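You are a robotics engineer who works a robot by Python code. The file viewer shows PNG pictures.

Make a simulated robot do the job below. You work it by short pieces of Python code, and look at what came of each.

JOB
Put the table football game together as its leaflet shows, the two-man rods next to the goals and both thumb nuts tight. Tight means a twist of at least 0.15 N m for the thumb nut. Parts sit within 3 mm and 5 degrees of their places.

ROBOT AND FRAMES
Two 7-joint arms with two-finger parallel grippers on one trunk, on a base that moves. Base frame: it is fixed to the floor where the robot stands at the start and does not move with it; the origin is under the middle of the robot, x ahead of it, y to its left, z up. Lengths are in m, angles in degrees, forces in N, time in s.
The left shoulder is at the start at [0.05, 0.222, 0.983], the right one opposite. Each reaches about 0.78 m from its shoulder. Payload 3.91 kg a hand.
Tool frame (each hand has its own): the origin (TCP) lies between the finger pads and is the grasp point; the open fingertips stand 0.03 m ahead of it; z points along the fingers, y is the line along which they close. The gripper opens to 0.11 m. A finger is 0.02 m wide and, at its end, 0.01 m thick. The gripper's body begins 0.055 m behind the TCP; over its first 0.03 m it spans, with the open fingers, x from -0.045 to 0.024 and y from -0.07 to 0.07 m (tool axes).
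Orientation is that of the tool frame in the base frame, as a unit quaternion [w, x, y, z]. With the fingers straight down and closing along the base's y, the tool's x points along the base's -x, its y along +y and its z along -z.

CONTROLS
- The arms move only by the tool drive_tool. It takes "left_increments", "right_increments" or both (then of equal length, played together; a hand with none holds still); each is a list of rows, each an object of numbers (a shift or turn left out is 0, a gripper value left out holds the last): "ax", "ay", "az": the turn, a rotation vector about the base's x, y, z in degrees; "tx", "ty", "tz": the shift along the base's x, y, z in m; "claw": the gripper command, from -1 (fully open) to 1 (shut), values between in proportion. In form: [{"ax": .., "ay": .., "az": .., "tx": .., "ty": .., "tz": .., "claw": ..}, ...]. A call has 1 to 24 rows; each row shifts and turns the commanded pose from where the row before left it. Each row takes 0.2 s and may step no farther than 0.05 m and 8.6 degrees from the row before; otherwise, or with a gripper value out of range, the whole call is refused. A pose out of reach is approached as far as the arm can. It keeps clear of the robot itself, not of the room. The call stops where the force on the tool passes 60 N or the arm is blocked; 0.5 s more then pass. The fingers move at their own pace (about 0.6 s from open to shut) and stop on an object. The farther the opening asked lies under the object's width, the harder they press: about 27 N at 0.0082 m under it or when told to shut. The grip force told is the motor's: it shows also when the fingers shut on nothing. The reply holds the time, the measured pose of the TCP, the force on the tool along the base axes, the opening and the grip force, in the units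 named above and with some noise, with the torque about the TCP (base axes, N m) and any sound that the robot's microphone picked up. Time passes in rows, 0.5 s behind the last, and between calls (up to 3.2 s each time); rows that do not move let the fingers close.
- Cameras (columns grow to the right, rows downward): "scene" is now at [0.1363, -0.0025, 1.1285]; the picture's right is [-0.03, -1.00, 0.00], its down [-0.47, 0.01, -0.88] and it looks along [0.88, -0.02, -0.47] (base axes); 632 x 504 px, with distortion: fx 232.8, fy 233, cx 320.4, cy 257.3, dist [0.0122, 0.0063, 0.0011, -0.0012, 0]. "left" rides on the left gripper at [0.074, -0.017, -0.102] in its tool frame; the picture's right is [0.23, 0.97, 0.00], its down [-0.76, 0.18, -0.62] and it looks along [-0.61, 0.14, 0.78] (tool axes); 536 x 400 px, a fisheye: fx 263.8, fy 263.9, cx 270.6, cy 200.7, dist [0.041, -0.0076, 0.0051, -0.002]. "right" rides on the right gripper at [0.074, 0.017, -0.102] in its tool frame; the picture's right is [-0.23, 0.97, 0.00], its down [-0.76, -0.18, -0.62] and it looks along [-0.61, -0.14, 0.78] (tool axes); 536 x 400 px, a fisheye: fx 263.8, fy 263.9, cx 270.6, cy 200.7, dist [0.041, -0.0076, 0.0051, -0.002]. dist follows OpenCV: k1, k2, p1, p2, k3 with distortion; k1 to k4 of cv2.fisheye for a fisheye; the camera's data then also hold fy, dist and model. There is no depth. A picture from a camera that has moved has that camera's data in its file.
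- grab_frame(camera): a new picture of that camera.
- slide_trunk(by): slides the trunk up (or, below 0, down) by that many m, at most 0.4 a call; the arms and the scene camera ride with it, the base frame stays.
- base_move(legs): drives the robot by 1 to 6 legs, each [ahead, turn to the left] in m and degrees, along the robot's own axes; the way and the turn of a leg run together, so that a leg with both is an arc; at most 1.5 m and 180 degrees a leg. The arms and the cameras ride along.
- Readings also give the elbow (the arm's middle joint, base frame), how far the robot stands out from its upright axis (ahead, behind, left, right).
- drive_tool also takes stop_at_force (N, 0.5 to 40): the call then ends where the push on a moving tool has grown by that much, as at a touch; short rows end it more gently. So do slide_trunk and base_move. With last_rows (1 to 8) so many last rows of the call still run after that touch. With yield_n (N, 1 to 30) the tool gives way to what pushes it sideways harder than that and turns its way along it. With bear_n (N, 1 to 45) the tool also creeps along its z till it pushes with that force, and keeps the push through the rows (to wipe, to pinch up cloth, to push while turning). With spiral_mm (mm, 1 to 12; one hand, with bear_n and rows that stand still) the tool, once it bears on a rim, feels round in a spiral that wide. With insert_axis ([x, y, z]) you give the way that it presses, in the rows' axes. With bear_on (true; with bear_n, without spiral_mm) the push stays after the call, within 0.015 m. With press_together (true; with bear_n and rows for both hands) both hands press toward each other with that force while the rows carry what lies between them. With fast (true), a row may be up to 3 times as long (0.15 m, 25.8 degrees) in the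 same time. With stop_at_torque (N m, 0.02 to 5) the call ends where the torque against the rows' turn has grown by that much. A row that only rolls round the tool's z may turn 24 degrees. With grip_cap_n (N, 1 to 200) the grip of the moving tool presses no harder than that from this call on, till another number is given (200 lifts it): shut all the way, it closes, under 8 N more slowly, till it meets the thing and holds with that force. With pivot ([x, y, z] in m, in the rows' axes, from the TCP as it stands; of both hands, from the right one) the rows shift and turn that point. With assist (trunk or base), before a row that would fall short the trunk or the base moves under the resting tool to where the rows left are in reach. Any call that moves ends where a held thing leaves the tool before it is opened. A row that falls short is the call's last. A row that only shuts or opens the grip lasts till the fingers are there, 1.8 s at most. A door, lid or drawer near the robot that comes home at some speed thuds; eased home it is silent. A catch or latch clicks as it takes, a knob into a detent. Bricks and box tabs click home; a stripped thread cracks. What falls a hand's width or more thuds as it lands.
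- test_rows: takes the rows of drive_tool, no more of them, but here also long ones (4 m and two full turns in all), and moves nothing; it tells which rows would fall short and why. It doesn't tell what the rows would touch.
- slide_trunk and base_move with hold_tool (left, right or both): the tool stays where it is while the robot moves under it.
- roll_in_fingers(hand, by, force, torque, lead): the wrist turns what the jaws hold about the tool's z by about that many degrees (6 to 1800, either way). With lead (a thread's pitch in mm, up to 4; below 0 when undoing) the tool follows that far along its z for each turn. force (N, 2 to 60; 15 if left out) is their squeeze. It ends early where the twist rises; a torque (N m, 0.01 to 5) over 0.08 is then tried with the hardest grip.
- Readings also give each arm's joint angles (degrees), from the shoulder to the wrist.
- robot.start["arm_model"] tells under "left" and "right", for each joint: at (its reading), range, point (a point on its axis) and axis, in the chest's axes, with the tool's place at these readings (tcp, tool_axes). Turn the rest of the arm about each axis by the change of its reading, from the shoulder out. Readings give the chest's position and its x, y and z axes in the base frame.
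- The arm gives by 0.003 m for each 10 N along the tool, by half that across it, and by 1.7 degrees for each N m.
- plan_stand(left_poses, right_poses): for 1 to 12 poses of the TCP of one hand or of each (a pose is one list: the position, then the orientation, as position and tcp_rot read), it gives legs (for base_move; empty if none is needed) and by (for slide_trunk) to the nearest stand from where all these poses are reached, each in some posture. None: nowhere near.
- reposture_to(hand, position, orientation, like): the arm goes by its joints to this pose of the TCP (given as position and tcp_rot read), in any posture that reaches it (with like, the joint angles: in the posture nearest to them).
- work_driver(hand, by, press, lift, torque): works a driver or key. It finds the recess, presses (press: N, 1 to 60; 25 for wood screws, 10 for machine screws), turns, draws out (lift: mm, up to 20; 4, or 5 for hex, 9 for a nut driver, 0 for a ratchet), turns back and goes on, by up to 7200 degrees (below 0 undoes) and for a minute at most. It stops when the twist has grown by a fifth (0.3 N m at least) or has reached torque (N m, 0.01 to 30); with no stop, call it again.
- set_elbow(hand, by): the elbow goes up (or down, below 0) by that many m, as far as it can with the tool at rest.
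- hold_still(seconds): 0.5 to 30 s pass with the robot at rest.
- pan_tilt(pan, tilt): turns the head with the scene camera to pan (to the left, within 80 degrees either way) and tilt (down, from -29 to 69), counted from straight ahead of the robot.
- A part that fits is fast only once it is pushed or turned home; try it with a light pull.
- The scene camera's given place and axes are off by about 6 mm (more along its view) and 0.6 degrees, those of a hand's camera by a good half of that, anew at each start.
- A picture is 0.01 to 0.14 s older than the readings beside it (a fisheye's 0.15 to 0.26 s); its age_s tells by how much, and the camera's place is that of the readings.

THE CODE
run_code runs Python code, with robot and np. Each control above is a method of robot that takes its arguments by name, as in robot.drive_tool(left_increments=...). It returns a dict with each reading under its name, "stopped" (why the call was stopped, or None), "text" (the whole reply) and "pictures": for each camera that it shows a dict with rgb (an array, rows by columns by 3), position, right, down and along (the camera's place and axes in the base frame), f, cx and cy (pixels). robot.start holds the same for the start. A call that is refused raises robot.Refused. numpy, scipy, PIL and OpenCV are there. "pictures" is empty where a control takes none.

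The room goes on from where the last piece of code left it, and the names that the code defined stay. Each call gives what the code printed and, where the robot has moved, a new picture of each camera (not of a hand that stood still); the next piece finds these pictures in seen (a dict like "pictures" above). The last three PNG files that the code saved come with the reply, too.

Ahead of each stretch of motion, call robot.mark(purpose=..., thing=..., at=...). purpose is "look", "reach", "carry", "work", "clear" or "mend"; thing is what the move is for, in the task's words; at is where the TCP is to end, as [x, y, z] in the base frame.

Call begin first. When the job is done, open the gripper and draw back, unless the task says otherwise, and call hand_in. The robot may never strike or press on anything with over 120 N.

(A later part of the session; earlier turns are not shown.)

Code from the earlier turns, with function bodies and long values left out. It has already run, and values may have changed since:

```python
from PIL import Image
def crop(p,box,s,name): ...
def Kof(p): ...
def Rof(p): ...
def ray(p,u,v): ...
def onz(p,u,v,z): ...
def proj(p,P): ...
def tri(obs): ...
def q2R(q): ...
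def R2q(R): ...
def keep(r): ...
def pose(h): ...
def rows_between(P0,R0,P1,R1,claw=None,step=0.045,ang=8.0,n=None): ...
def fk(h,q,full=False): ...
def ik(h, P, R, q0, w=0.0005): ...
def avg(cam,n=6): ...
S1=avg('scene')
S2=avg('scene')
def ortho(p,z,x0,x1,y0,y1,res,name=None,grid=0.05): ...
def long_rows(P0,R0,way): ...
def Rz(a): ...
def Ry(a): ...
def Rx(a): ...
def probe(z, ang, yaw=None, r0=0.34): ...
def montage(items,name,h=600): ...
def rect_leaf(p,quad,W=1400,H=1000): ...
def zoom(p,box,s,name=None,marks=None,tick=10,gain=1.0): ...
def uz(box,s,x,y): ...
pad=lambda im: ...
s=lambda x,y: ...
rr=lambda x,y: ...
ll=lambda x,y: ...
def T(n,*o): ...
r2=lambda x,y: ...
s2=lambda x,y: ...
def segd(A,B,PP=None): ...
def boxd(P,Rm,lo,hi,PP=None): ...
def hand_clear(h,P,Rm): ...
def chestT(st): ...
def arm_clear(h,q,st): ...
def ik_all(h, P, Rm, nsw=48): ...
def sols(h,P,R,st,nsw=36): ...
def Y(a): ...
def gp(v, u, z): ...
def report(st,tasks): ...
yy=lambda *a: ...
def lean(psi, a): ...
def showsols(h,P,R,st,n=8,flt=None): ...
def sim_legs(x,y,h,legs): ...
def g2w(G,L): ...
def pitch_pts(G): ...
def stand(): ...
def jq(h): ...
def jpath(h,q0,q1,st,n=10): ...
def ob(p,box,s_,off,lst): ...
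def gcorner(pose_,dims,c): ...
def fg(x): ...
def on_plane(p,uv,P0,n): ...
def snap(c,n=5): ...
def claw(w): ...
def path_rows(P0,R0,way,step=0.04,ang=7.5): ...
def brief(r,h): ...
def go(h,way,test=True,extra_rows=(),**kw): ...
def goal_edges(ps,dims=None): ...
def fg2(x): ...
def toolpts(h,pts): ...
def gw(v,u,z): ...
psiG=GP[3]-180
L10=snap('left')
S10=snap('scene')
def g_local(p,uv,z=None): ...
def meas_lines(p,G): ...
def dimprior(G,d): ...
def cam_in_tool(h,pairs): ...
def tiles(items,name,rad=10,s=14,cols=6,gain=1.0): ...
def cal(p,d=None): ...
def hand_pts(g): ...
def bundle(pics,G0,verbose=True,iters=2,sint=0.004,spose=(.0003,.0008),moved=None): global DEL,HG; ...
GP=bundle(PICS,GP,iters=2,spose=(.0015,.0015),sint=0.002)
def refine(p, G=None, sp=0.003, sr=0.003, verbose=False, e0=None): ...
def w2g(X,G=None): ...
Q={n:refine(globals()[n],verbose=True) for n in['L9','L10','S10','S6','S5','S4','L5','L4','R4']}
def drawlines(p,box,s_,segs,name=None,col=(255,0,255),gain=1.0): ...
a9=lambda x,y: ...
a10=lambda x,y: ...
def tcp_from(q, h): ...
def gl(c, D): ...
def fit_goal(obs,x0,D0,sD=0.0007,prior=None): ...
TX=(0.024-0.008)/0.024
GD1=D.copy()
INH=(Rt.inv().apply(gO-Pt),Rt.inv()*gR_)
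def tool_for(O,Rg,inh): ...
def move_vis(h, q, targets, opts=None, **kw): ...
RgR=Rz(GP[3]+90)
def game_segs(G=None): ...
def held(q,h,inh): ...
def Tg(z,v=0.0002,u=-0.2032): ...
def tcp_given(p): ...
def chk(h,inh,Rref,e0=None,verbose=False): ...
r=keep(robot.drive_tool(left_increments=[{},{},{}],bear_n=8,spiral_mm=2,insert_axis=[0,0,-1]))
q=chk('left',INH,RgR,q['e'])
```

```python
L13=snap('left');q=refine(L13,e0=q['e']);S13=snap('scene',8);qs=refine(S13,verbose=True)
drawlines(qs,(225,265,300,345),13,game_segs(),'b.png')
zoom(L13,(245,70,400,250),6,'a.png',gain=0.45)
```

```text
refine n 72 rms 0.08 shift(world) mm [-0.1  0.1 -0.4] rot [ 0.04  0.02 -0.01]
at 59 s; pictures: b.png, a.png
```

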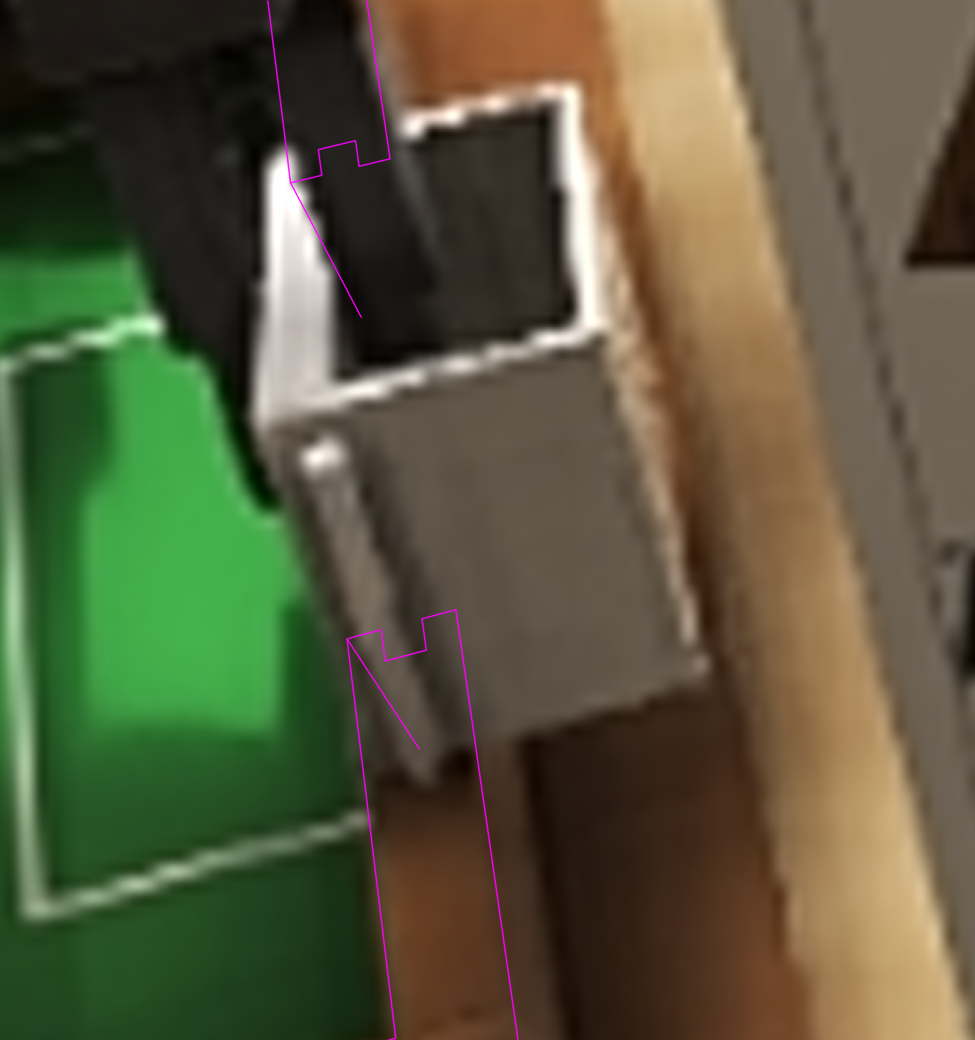

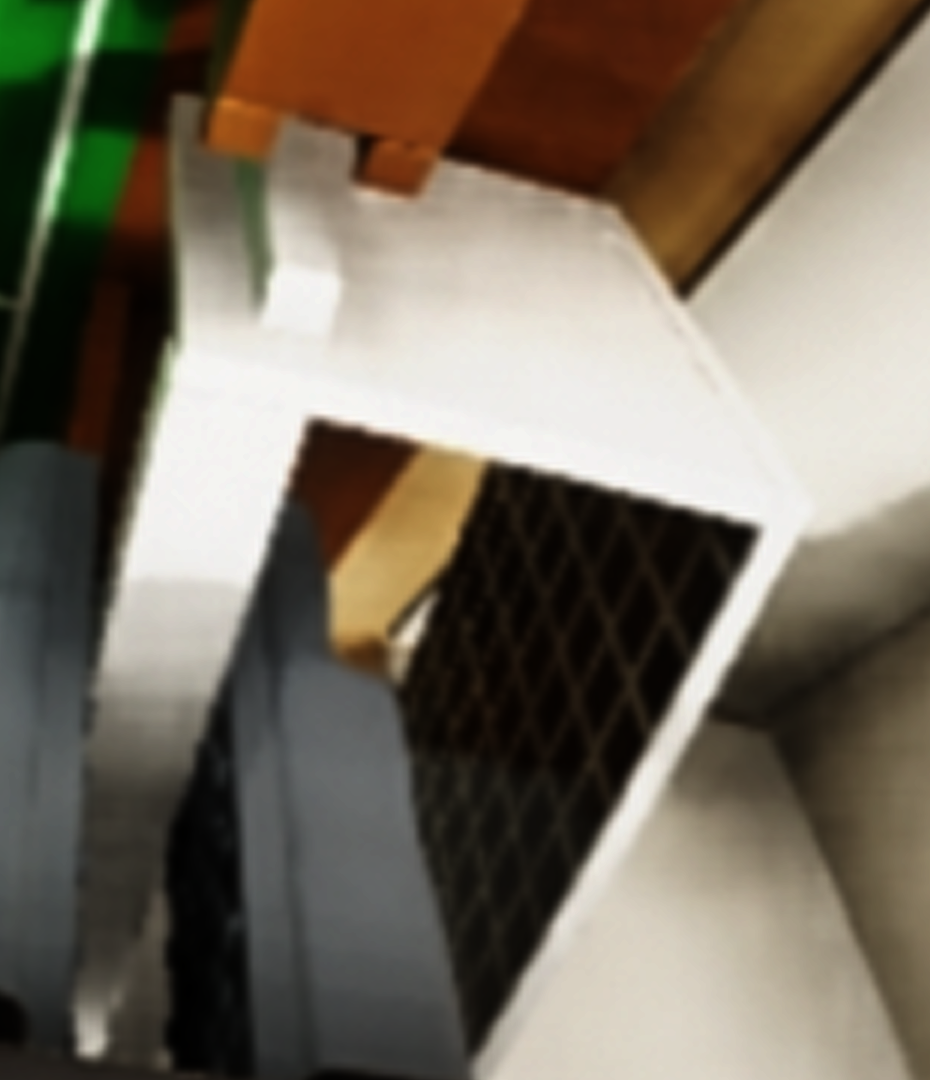

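```python
hand2=[((1,-1,0),(172,97)),((-1,-1,0),(617,208)),((1,-1,1),(178,345)),((-1,-1,1),(815,512))]
obs=ob(q,(245,70),6,0,hand2)+ob(qs,(225,265),13,0,[((1,1,1),(252,425)),((-1,1,1),(607,335)),((-1,-1,1),(575,85)),((-1,1,0),(705,668))])
O2_,Rg2,D=fit_goal(obs,np.r_[g2w(GP,[-0.02,-0.204,0.03])[0],GP[3]+90],GD1,sD=.001)
print('refit',w2g(O2_),(RgR.inv()*Rg2).as_rotvec(degrees=True))
Pt,Rt=tcp_from(q,'left');print('tcp in goal',Rg2.inv().apply(Pt-O2_))
for c in[(TX,1,0),(TX,-1,0),(TX,1,1),(TX,-1,1)]: print(c,w2g(O2_+Rg2.apply(gl(c,D))))
for l in(32,15,8,0):
    Rm=lean(psiG,l).as_matrix()
    print(l,[round(min(boxd(g2w(GP,[0.003,-0.184,z])[0],Rm,(-.045,-.06,-.12),(.03,.06,-.05)),segd(g2w(GP,[0.003,-0.184,z])[0]+Rm@[0,0,-.12],g2w(GP,[0.003,-0.184,z])[0]+Rm@[0,0,-.2])-.05),3) for z in(0.058,0.09,0.113)])
```

```text
res px [ 0.1 -0.5  0.2  0.5  0.   0.7 -0.2 -0.8 -0.3 -0.1 -0.2 -0.4  0.3 -0.3 -0.1  0.7] D [0.0485 0.0766 0.0613] sd mm [0.68 0.31 0.75] [0.26 0.33 0.33]
refit [-0.0276 -0.2052  0.0288] [30.2623  0.2511  0.248 ]
tcp in goal [ 0.0194 -0.0036  0.0605]
(0.6666666666666666, 1, 0) [-0.0608 -0.1892  0.048 ]
(0.6666666666666666, -1, 0) [ 0.0054 -0.1889  0.0094]
(0.6666666666666666, 1, 1) [-0.0299 -0.1888  0.101 ]
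(0.6666666666666666, -1, 1) [ 0.0363 -0.1886  0.0624]
32 [np.float64(0.051), np.float64(0.037), np.float64(0.026)]
15 [np.float64(0.023), np.float64(0.013), np.float64(0.013)]
8 [np.float64(0.015), np.float64(0.013), np.float64(0.013)]
0 [np.float64(0.013), np.float64(0.013), np.float64(0.013)]
at 59 s; pictures: none, as the robot has not moved
```

```python
zoom(S13,(175,150,325,380),4.5,'a.png')
Image.fromarray(np.hstack([zoom(L10,(370,100,536,400),3.3,gain=.4),zoom(L13,(370,100,536,400),3.3,gain=.4)])).save('b.png')
for nm,o in [('TL',[(cal(S1),412,179.5),(cal(S2),398,260),(Q['S4'],412.3,202.3),(Q['S5'],278.3,250.2),(Q['S6'],269.3,214.5)])]:
    X,e=tri(o);print(X,w2g(X),e)
zoom(S10,(100,190,240,300),8,'c.png')
```

```text
[ 0.757  -0.2583  1.018 ] [ 0.0043 -0.258   0.2483] [array([-0.2,  0.2]), array([-0.2, -0.6]), array([0.2, 1.1]), array([ 0.2, -0.6]), array([0.4, 0.3])]
at 59 s; pictures: a.png, b.png, c.png
```

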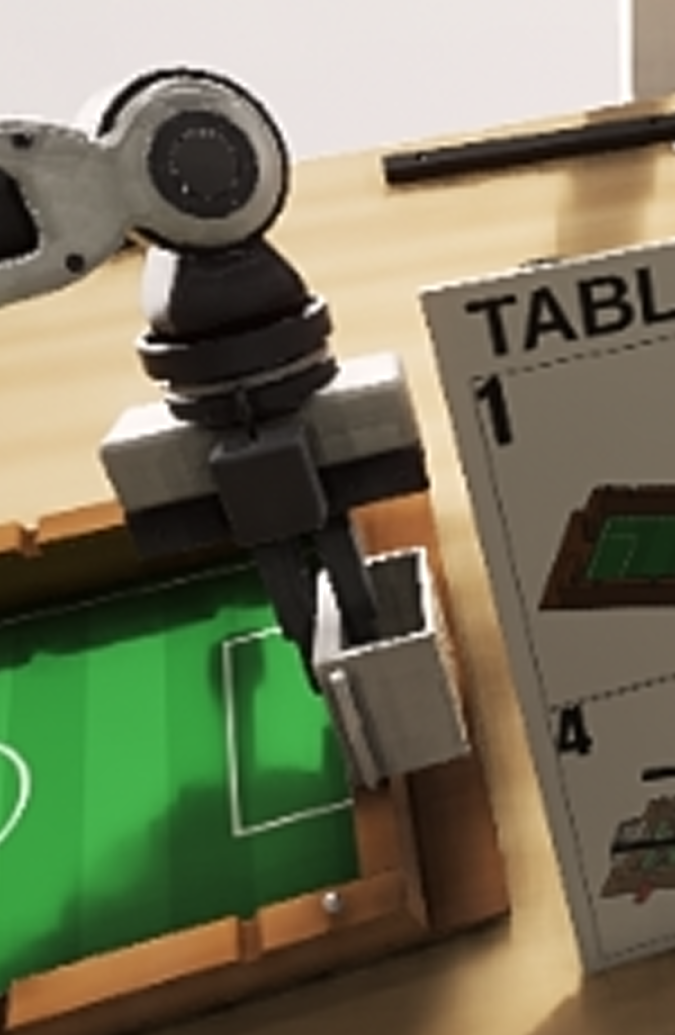

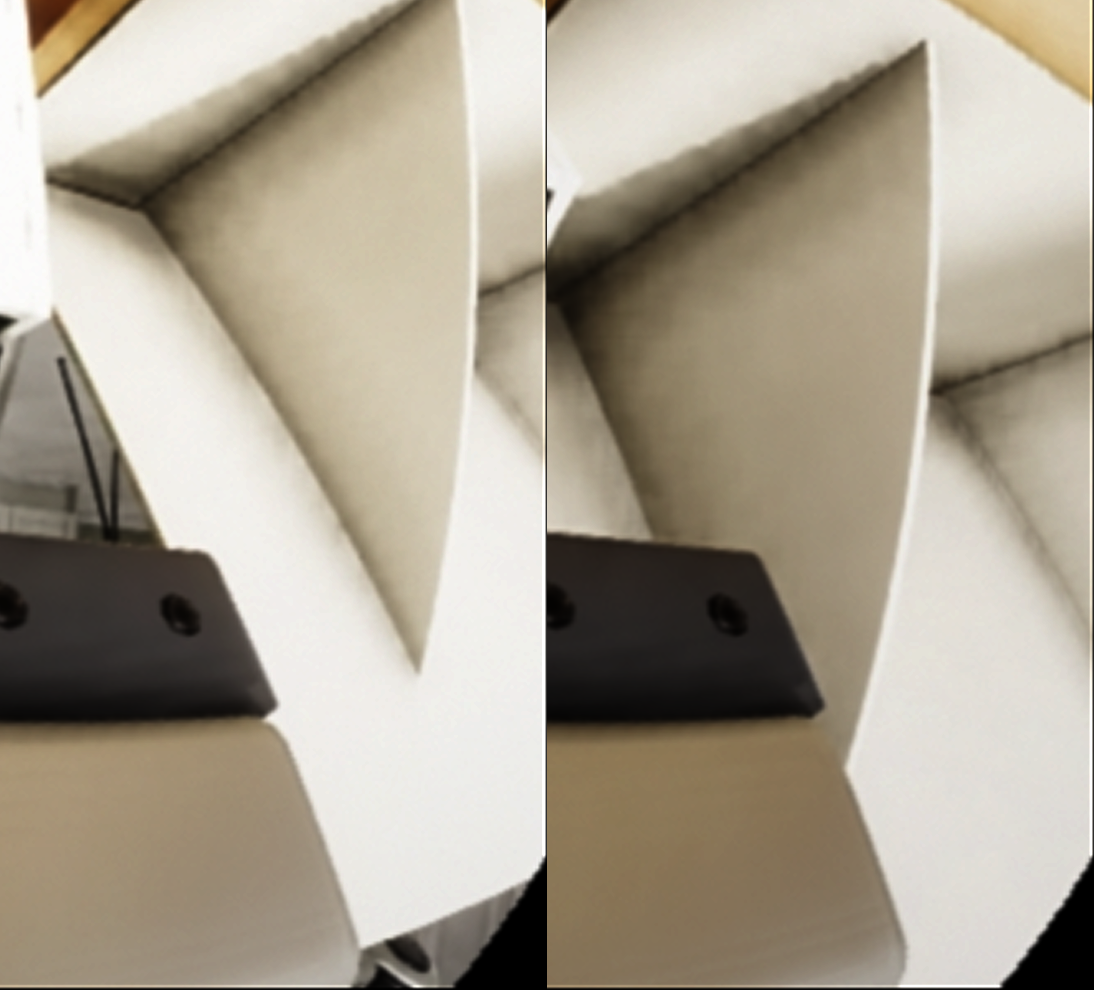

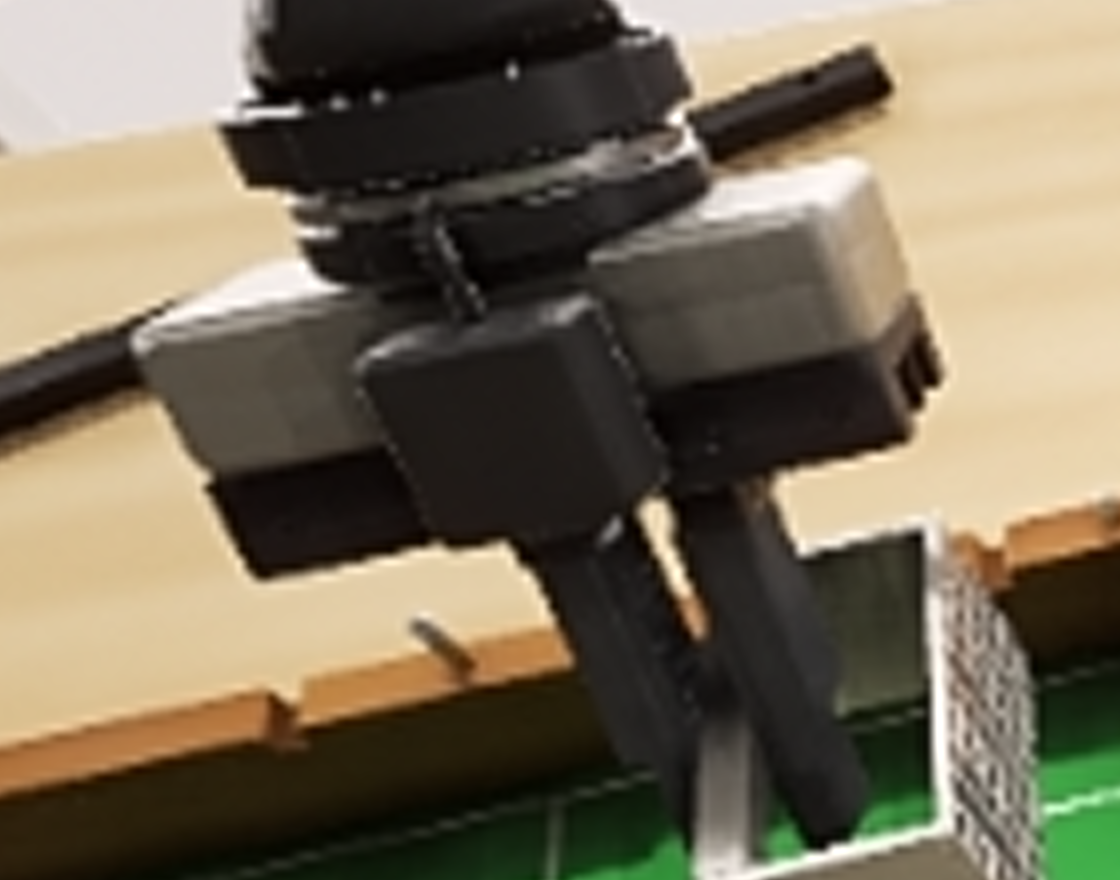

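```python
INH=(Rt.inv().apply(O2_-Pt),Rt.inv()*Rg2)
def Tg(z,v=0.0,u=-0.2036,phi=0): return tool_for(g2w(GP,[v,u,z])[0],RgR*Rx(phi),INH)
robot.mark(purpose='mend',thing='goal (level it after it pivoted)',at=Tg(0.055)[0].tolist())
r=move_vis('left',q,[Tg(.032,-.0276,-.2045,30),Tg(.041,-.016,-.204,20),Tg(.051,-.009,phi=10),Tg(.0565,-.005,phi=5),Tg(.0555,0,phi=3)],[dict(n=1),dict(n=3),dict(n=3),dict(n=2),dict(n=2)])
L14=snap('left');q=refine(L14,verbose=True);O,Rg=held(q,'left',INH);print(w2g(O),(RgR.inv()*Rg).as_rotvec(degrees=True))
drawlines(q,(220,20,420,250),5,game_segs(),'a.png',gain=.6)
S14=snap('scene',8);qs=refine(S14);drawlines(qs,(215,255,300,345),11,game_segs(),'b.png')
```

```text
left P [ 0.7662 -0.1865  0.8833] F [1.3, 0.0, -0.3] M [0.02, 0.03, -0.04] w 0.0088 gf 27.4 
  q [80.5, 32.0, -93.2, 113.9, 84.2, -85.9, -93.8] el [0.7757, 0.0995, 1.0973] clr 0.032 0.000 stopped: None t 61.1 chest z 1.1421
  err mm [-0.4  0.4 -3.2] deg [-0.   -0.26 -0.17]
refine n 71 rms 0.10 shift(world) mm [-0.9  0.1  1.6] rot [ 0.23  0.17 -0.18]
[-0.003  -0.2037  0.055 ] [ 2.7807 -0.097   0.3802]
at 61 s; pictures: scene, left, a.png, b.png
```

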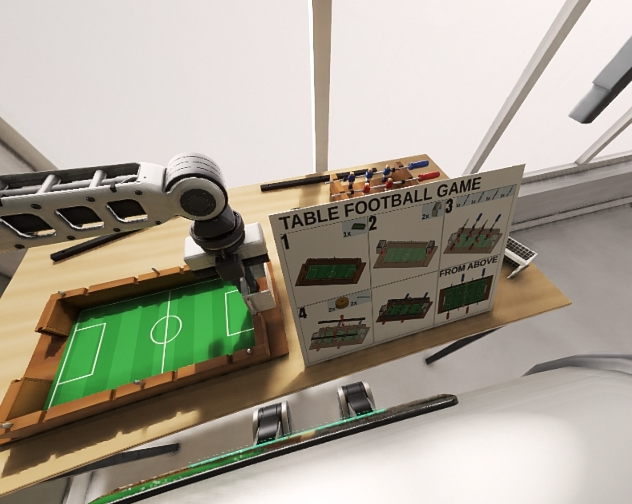

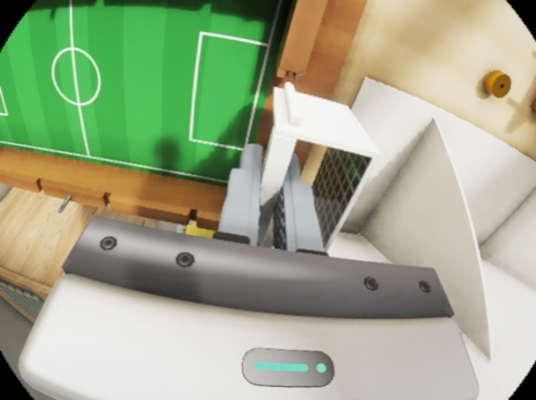

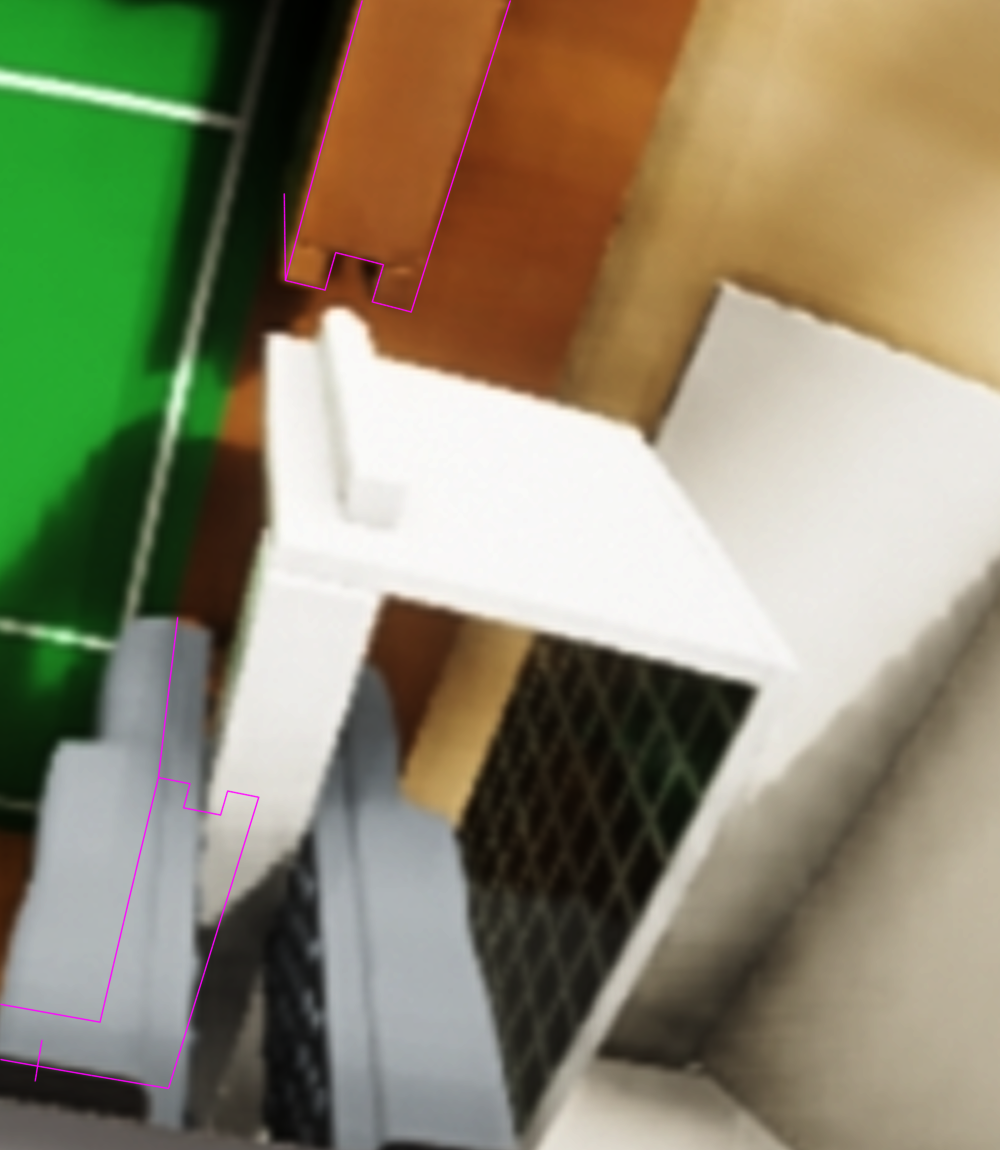

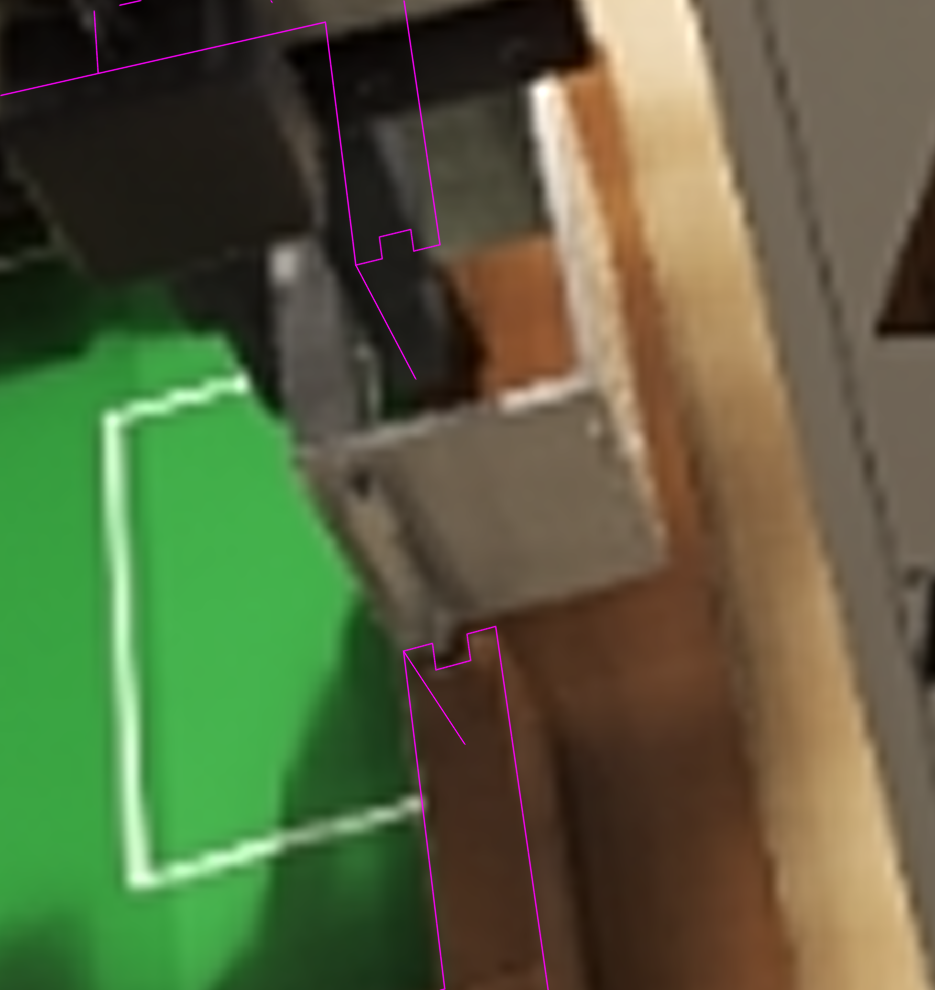

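```python
hand3=[((1,-1,0),(266,333)),((-1,-1,0),(640,430)),((1,-1,1),(277,535)),((-1,-1,1),(800,668))]
obs=ob(q,(220,20),5,0,hand3)+ob(qs,(215,255),11,0,[((1,1,1),(297,455)),((-1,1,1),(615,385)),((-1,-1,1),(552,75)),((-1,1,0),(668,562))])
O2_,Rg2,D=fit_goal(obs,np.r_[O,GP[3]+90],np.array([.048,.0775,.0617]),sD=.0006)
print('refit',w2g(O2_),(RgR.inv()*Rg2).as_rotvec(degrees=True))
Pt,Rt=tcp_from(q,'left');INH=(Rt.inv().apply(O2_-Pt),Rt.inv()*Rg2)
robot.mark(purpose='work',thing='goal (slide into the right-end grooves)',at=Tg(0)[0].tolist())
r=move_vis('left',q,[Tg(.053,-.0007,phi=3),Tg(.0482,-.0007,phi=3)],[dict(n=2),dict(n=3)],stop_at_force=3)
q=chk('left',INH,RgR,q['e'])
drawlines(q,(255,55,365,145),10,game_segs(),'a.png',gain=.8)
```

```text
res px [ 0.3  0.1 -0.6 -0.   0.1  0.2  0.4 -0.3 -0.5  1.3 -0.4  0.3 -0.7 -4.6  0.5  0.4] D [0.0488 0.0756 0.0613] sd mm [0.47 0.34 0.99] [0.29 0.31 0.3 ]
refit [-0.0038 -0.204   0.0537] [ 3.5651 -0.3609  0.274 ]
left P [ 0.7697 -0.1863  0.8777] F [0.3, -0.3, -0.4] M [0.0, -0.02, 0.01] w 0.0088 gf 27.2 
  q [79.9, 32.1, -93.7, 113.6, 82.9, -85.2, -94.2] el [0.7736, 0.0996, 1.0952] clr 0.030 0.000 stopped: None t 62.5 chest z 1.1421
  err mm [ 0.9 -0.3 -0. ] deg [0.3  0.18 0.38]
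held in game mm [   0.2 -203.6   48.2] [0.11 2.81 0.27] n 69
at 63 s; pictures: scene, left, a.png
```

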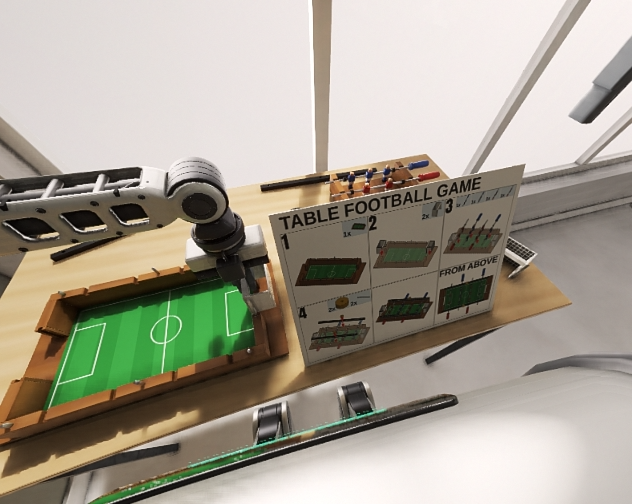

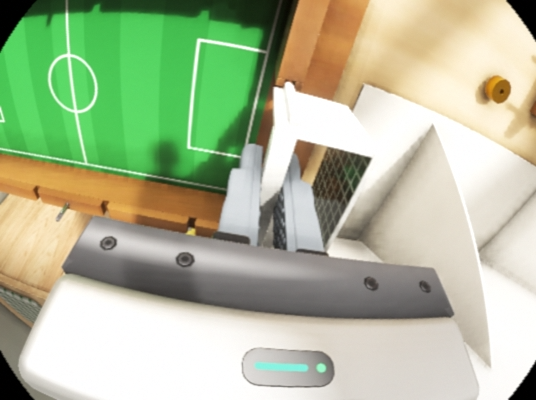

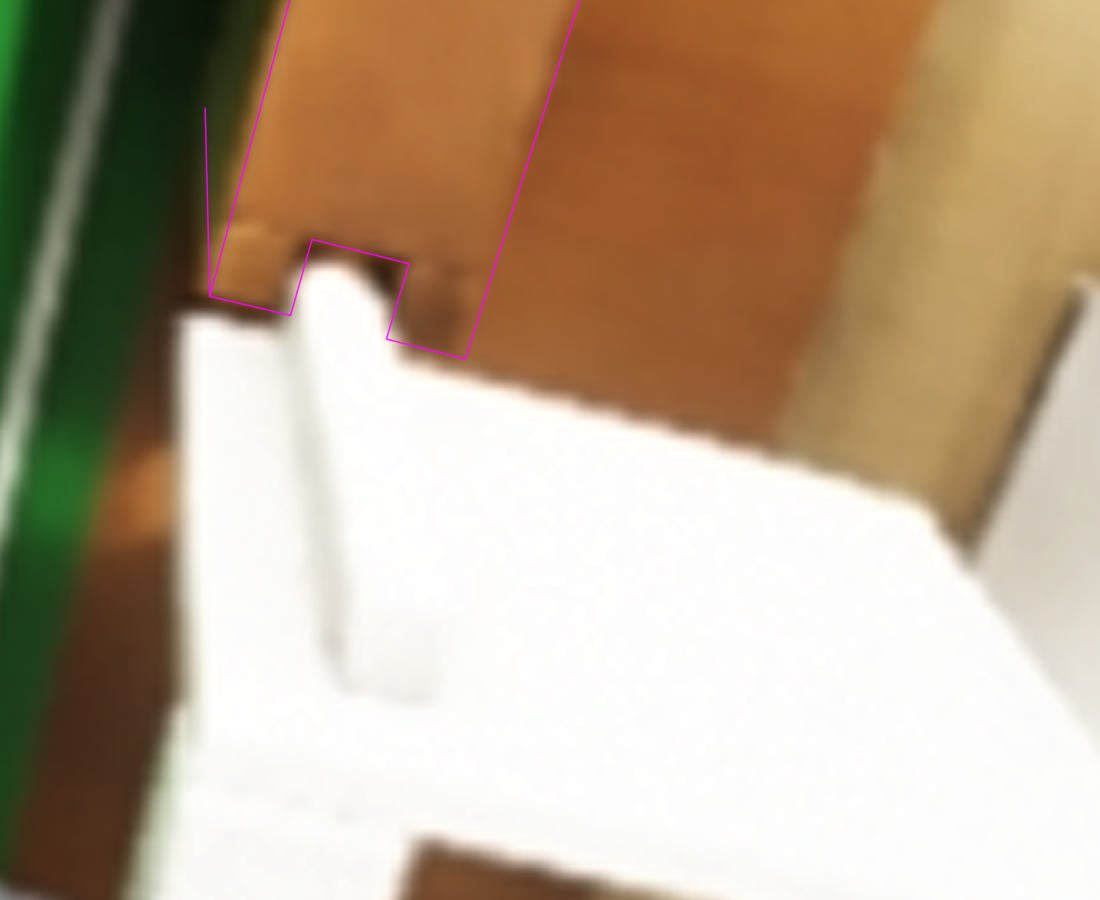

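```python
r=move_vis('left',q,[Tg(.0478,.0012,phi=2.8),Tg(.0435,.0012,phi=2.6),Tg(.038,.0009,phi=0.5)],[dict(n=2),dict(n=4),dict(n=4)],stop_at_force=3)
q=chk('left',INH,RgR,q['e'])
drawlines(q,(255,55,395,175),8,game_segs(),'a.png',gain=.8)
S15=snap('scene',8);qs=refine(S15);drawlines(qs,(215,255,300,345),11,game_segs(),'b.png')
```

```text
left P [ 0.7673 -0.1858  0.8677] F [0.2, -1.3, -0.6] M [-0.04, 0.03, 0.04] w 0.0088 gf 26.8 
  q [80.0, 32.5, -95.9, 115.4, 79.3, -83.0, -92.7] el [0.7736, 0.101, 1.0954] clr 0.026 0.001 stopped: None t 65.0 chest z 1.1423
  err mm [-0.7  0.2  0. ] deg [-0.24 -0.32 -0.29]
held in game mm [   1.  -203.5   37.2] [ 0.02  0.49 -0.24] n 68
at 65 s; pictures: scene, left, a.png, b.png
```

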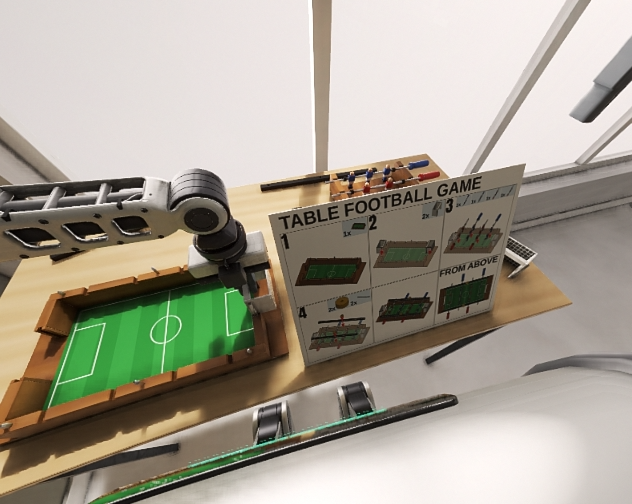

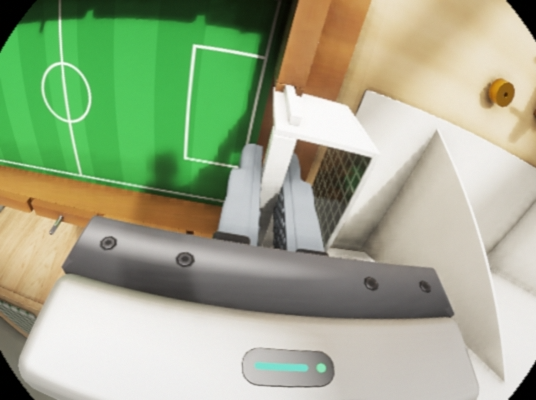

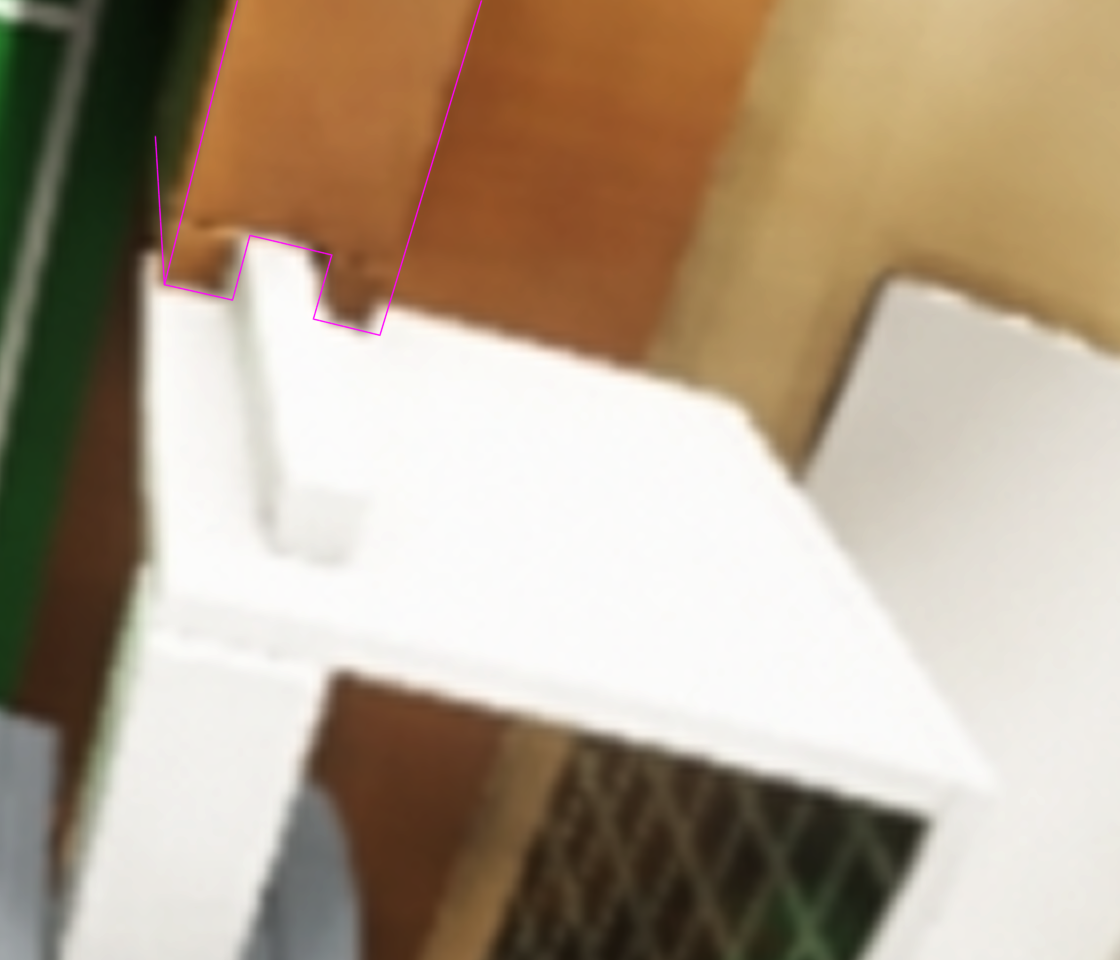

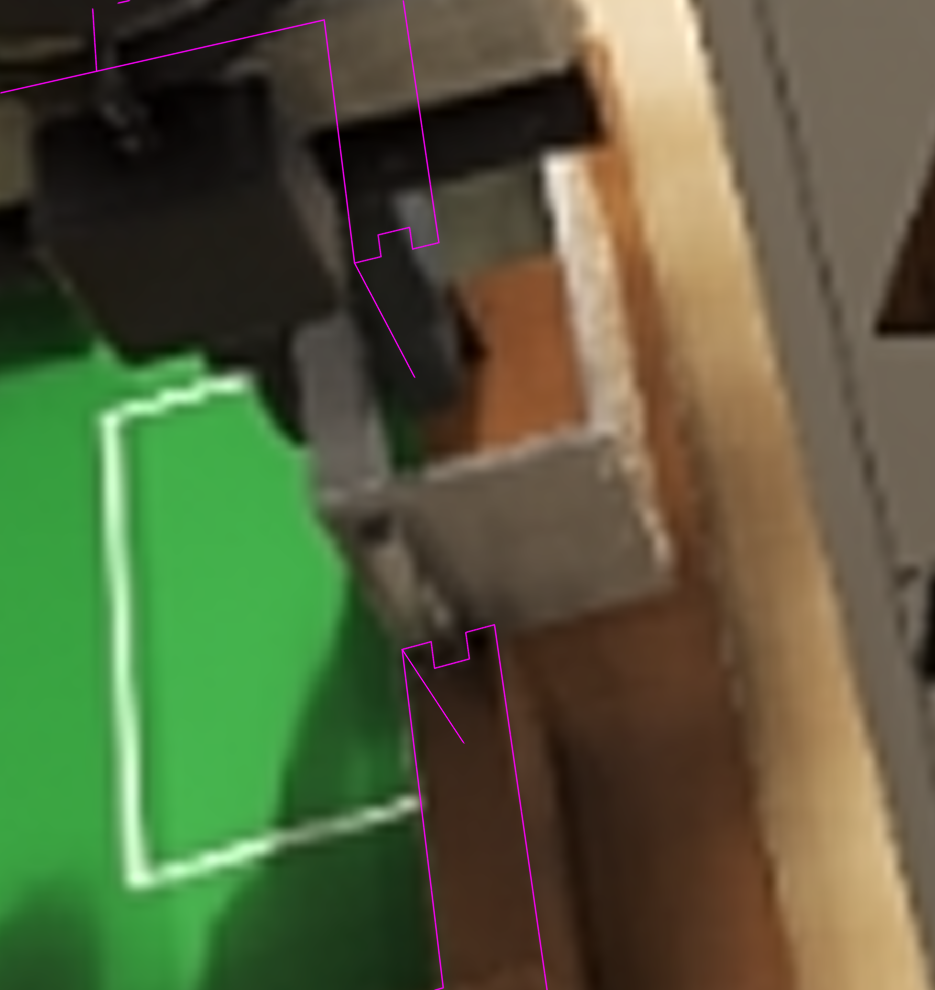

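```python
r=move_vis('left',q,[Tg(.005,.0008,phi=0.3),Tg(-.004,.0008,phi=0.3)],[dict(n=7),dict(n=5)],stop_at_force=7)
q=chk('left',INH,RgR,q['e'])
drawlines(q,(235,35,415,215),6,game_segs(),'a.png',gain=.8)
```

```text
left P [ 0.7672 -0.1857  0.8285] F [-0.1, 0.9, 4.8] M [0.02, -0.11, 0.0] w 0.0088 gf 27.8 
  q [75.8, 31.7, -98.7, 112.8, 74.0, -79.6, -93.2] el [0.7717, 0.0995, 1.0731] clr 0.018 0.001 stopped: None t 67.6 chest z 1.1424
  err mm [0.4 0.1 2. ] deg [-0.08 -0.04 -0.12]
held in game mm [   0.4 -203.7   -1.2] [-0.16  0.22 -0.19] n 64
at 68 s; pictures: scene, left, a.png
```

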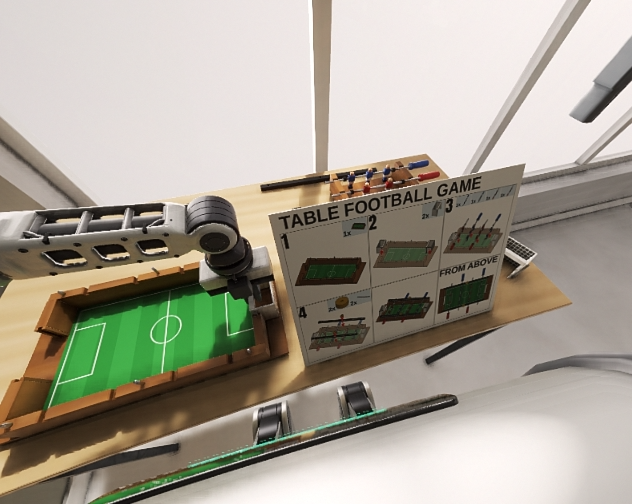

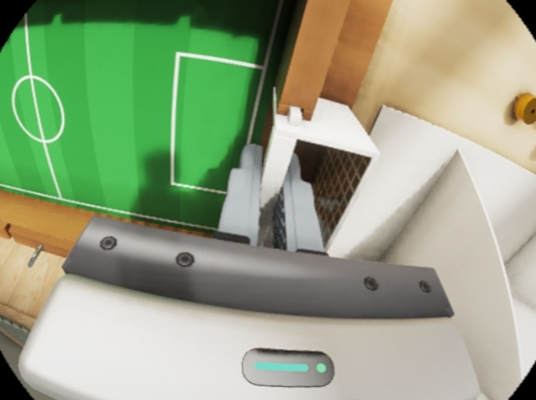

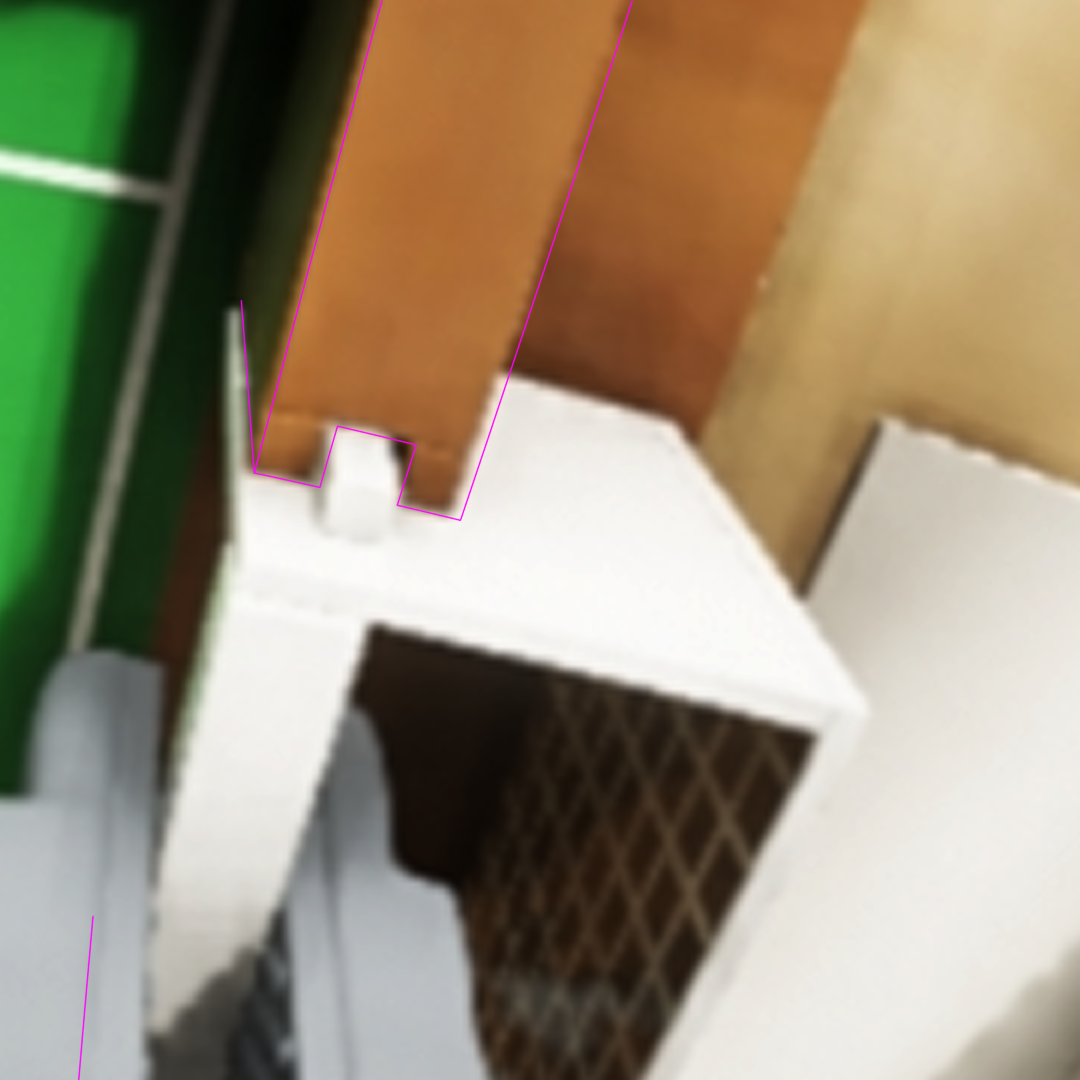

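```python
P,R=pose('left')
park=np.array([0.72,0.20,1.0])
way=[(P+[0,0,0.001],R,dict(claw=claw(0.022),n=2)),(P+[0,0,0.045],R,dict(n=2)),(P+[0.003,0.05,0.075],R,dict(n=2)),(park,lean(-135,25),dict(step=0.045))]
robot.mark(purpose='clear',thing='goal (right end)',at=park.tolist())
r=go('left',way)
L16=snap('left');S16=snap('scene')
zoom(L16,(60,0,480,260),3.3,'a.png');drawlines(refine(S16,verbose=True),(215,255,300,345),11,game_segs(),'b.png')
```

```text
left P [0.7201 0.1989 0.9994] F [-0.1, 0.1, 0.3] M [0.02, 0.02, 0.02] w 0.0217 gf 0.1 
  q [85.0, 104.3, -80.2, 107.5, 114.9, -106.9, -117.5] el [0.4937, 0.3031, 1.1489] clr 0.327 0.390 stopped: None t 71.7 chest z 1.1394
  err mm [ 0.1 -1.1 -0.6] deg [-0.06  0.13  0.08]
refine n 78 rms 0.08 shift(world) mm [-0.1 -0.  -0.7] rot [ 0.05 -0.   -0.01]
at 72 s; pictures: scene, left, a.png, b.png
```

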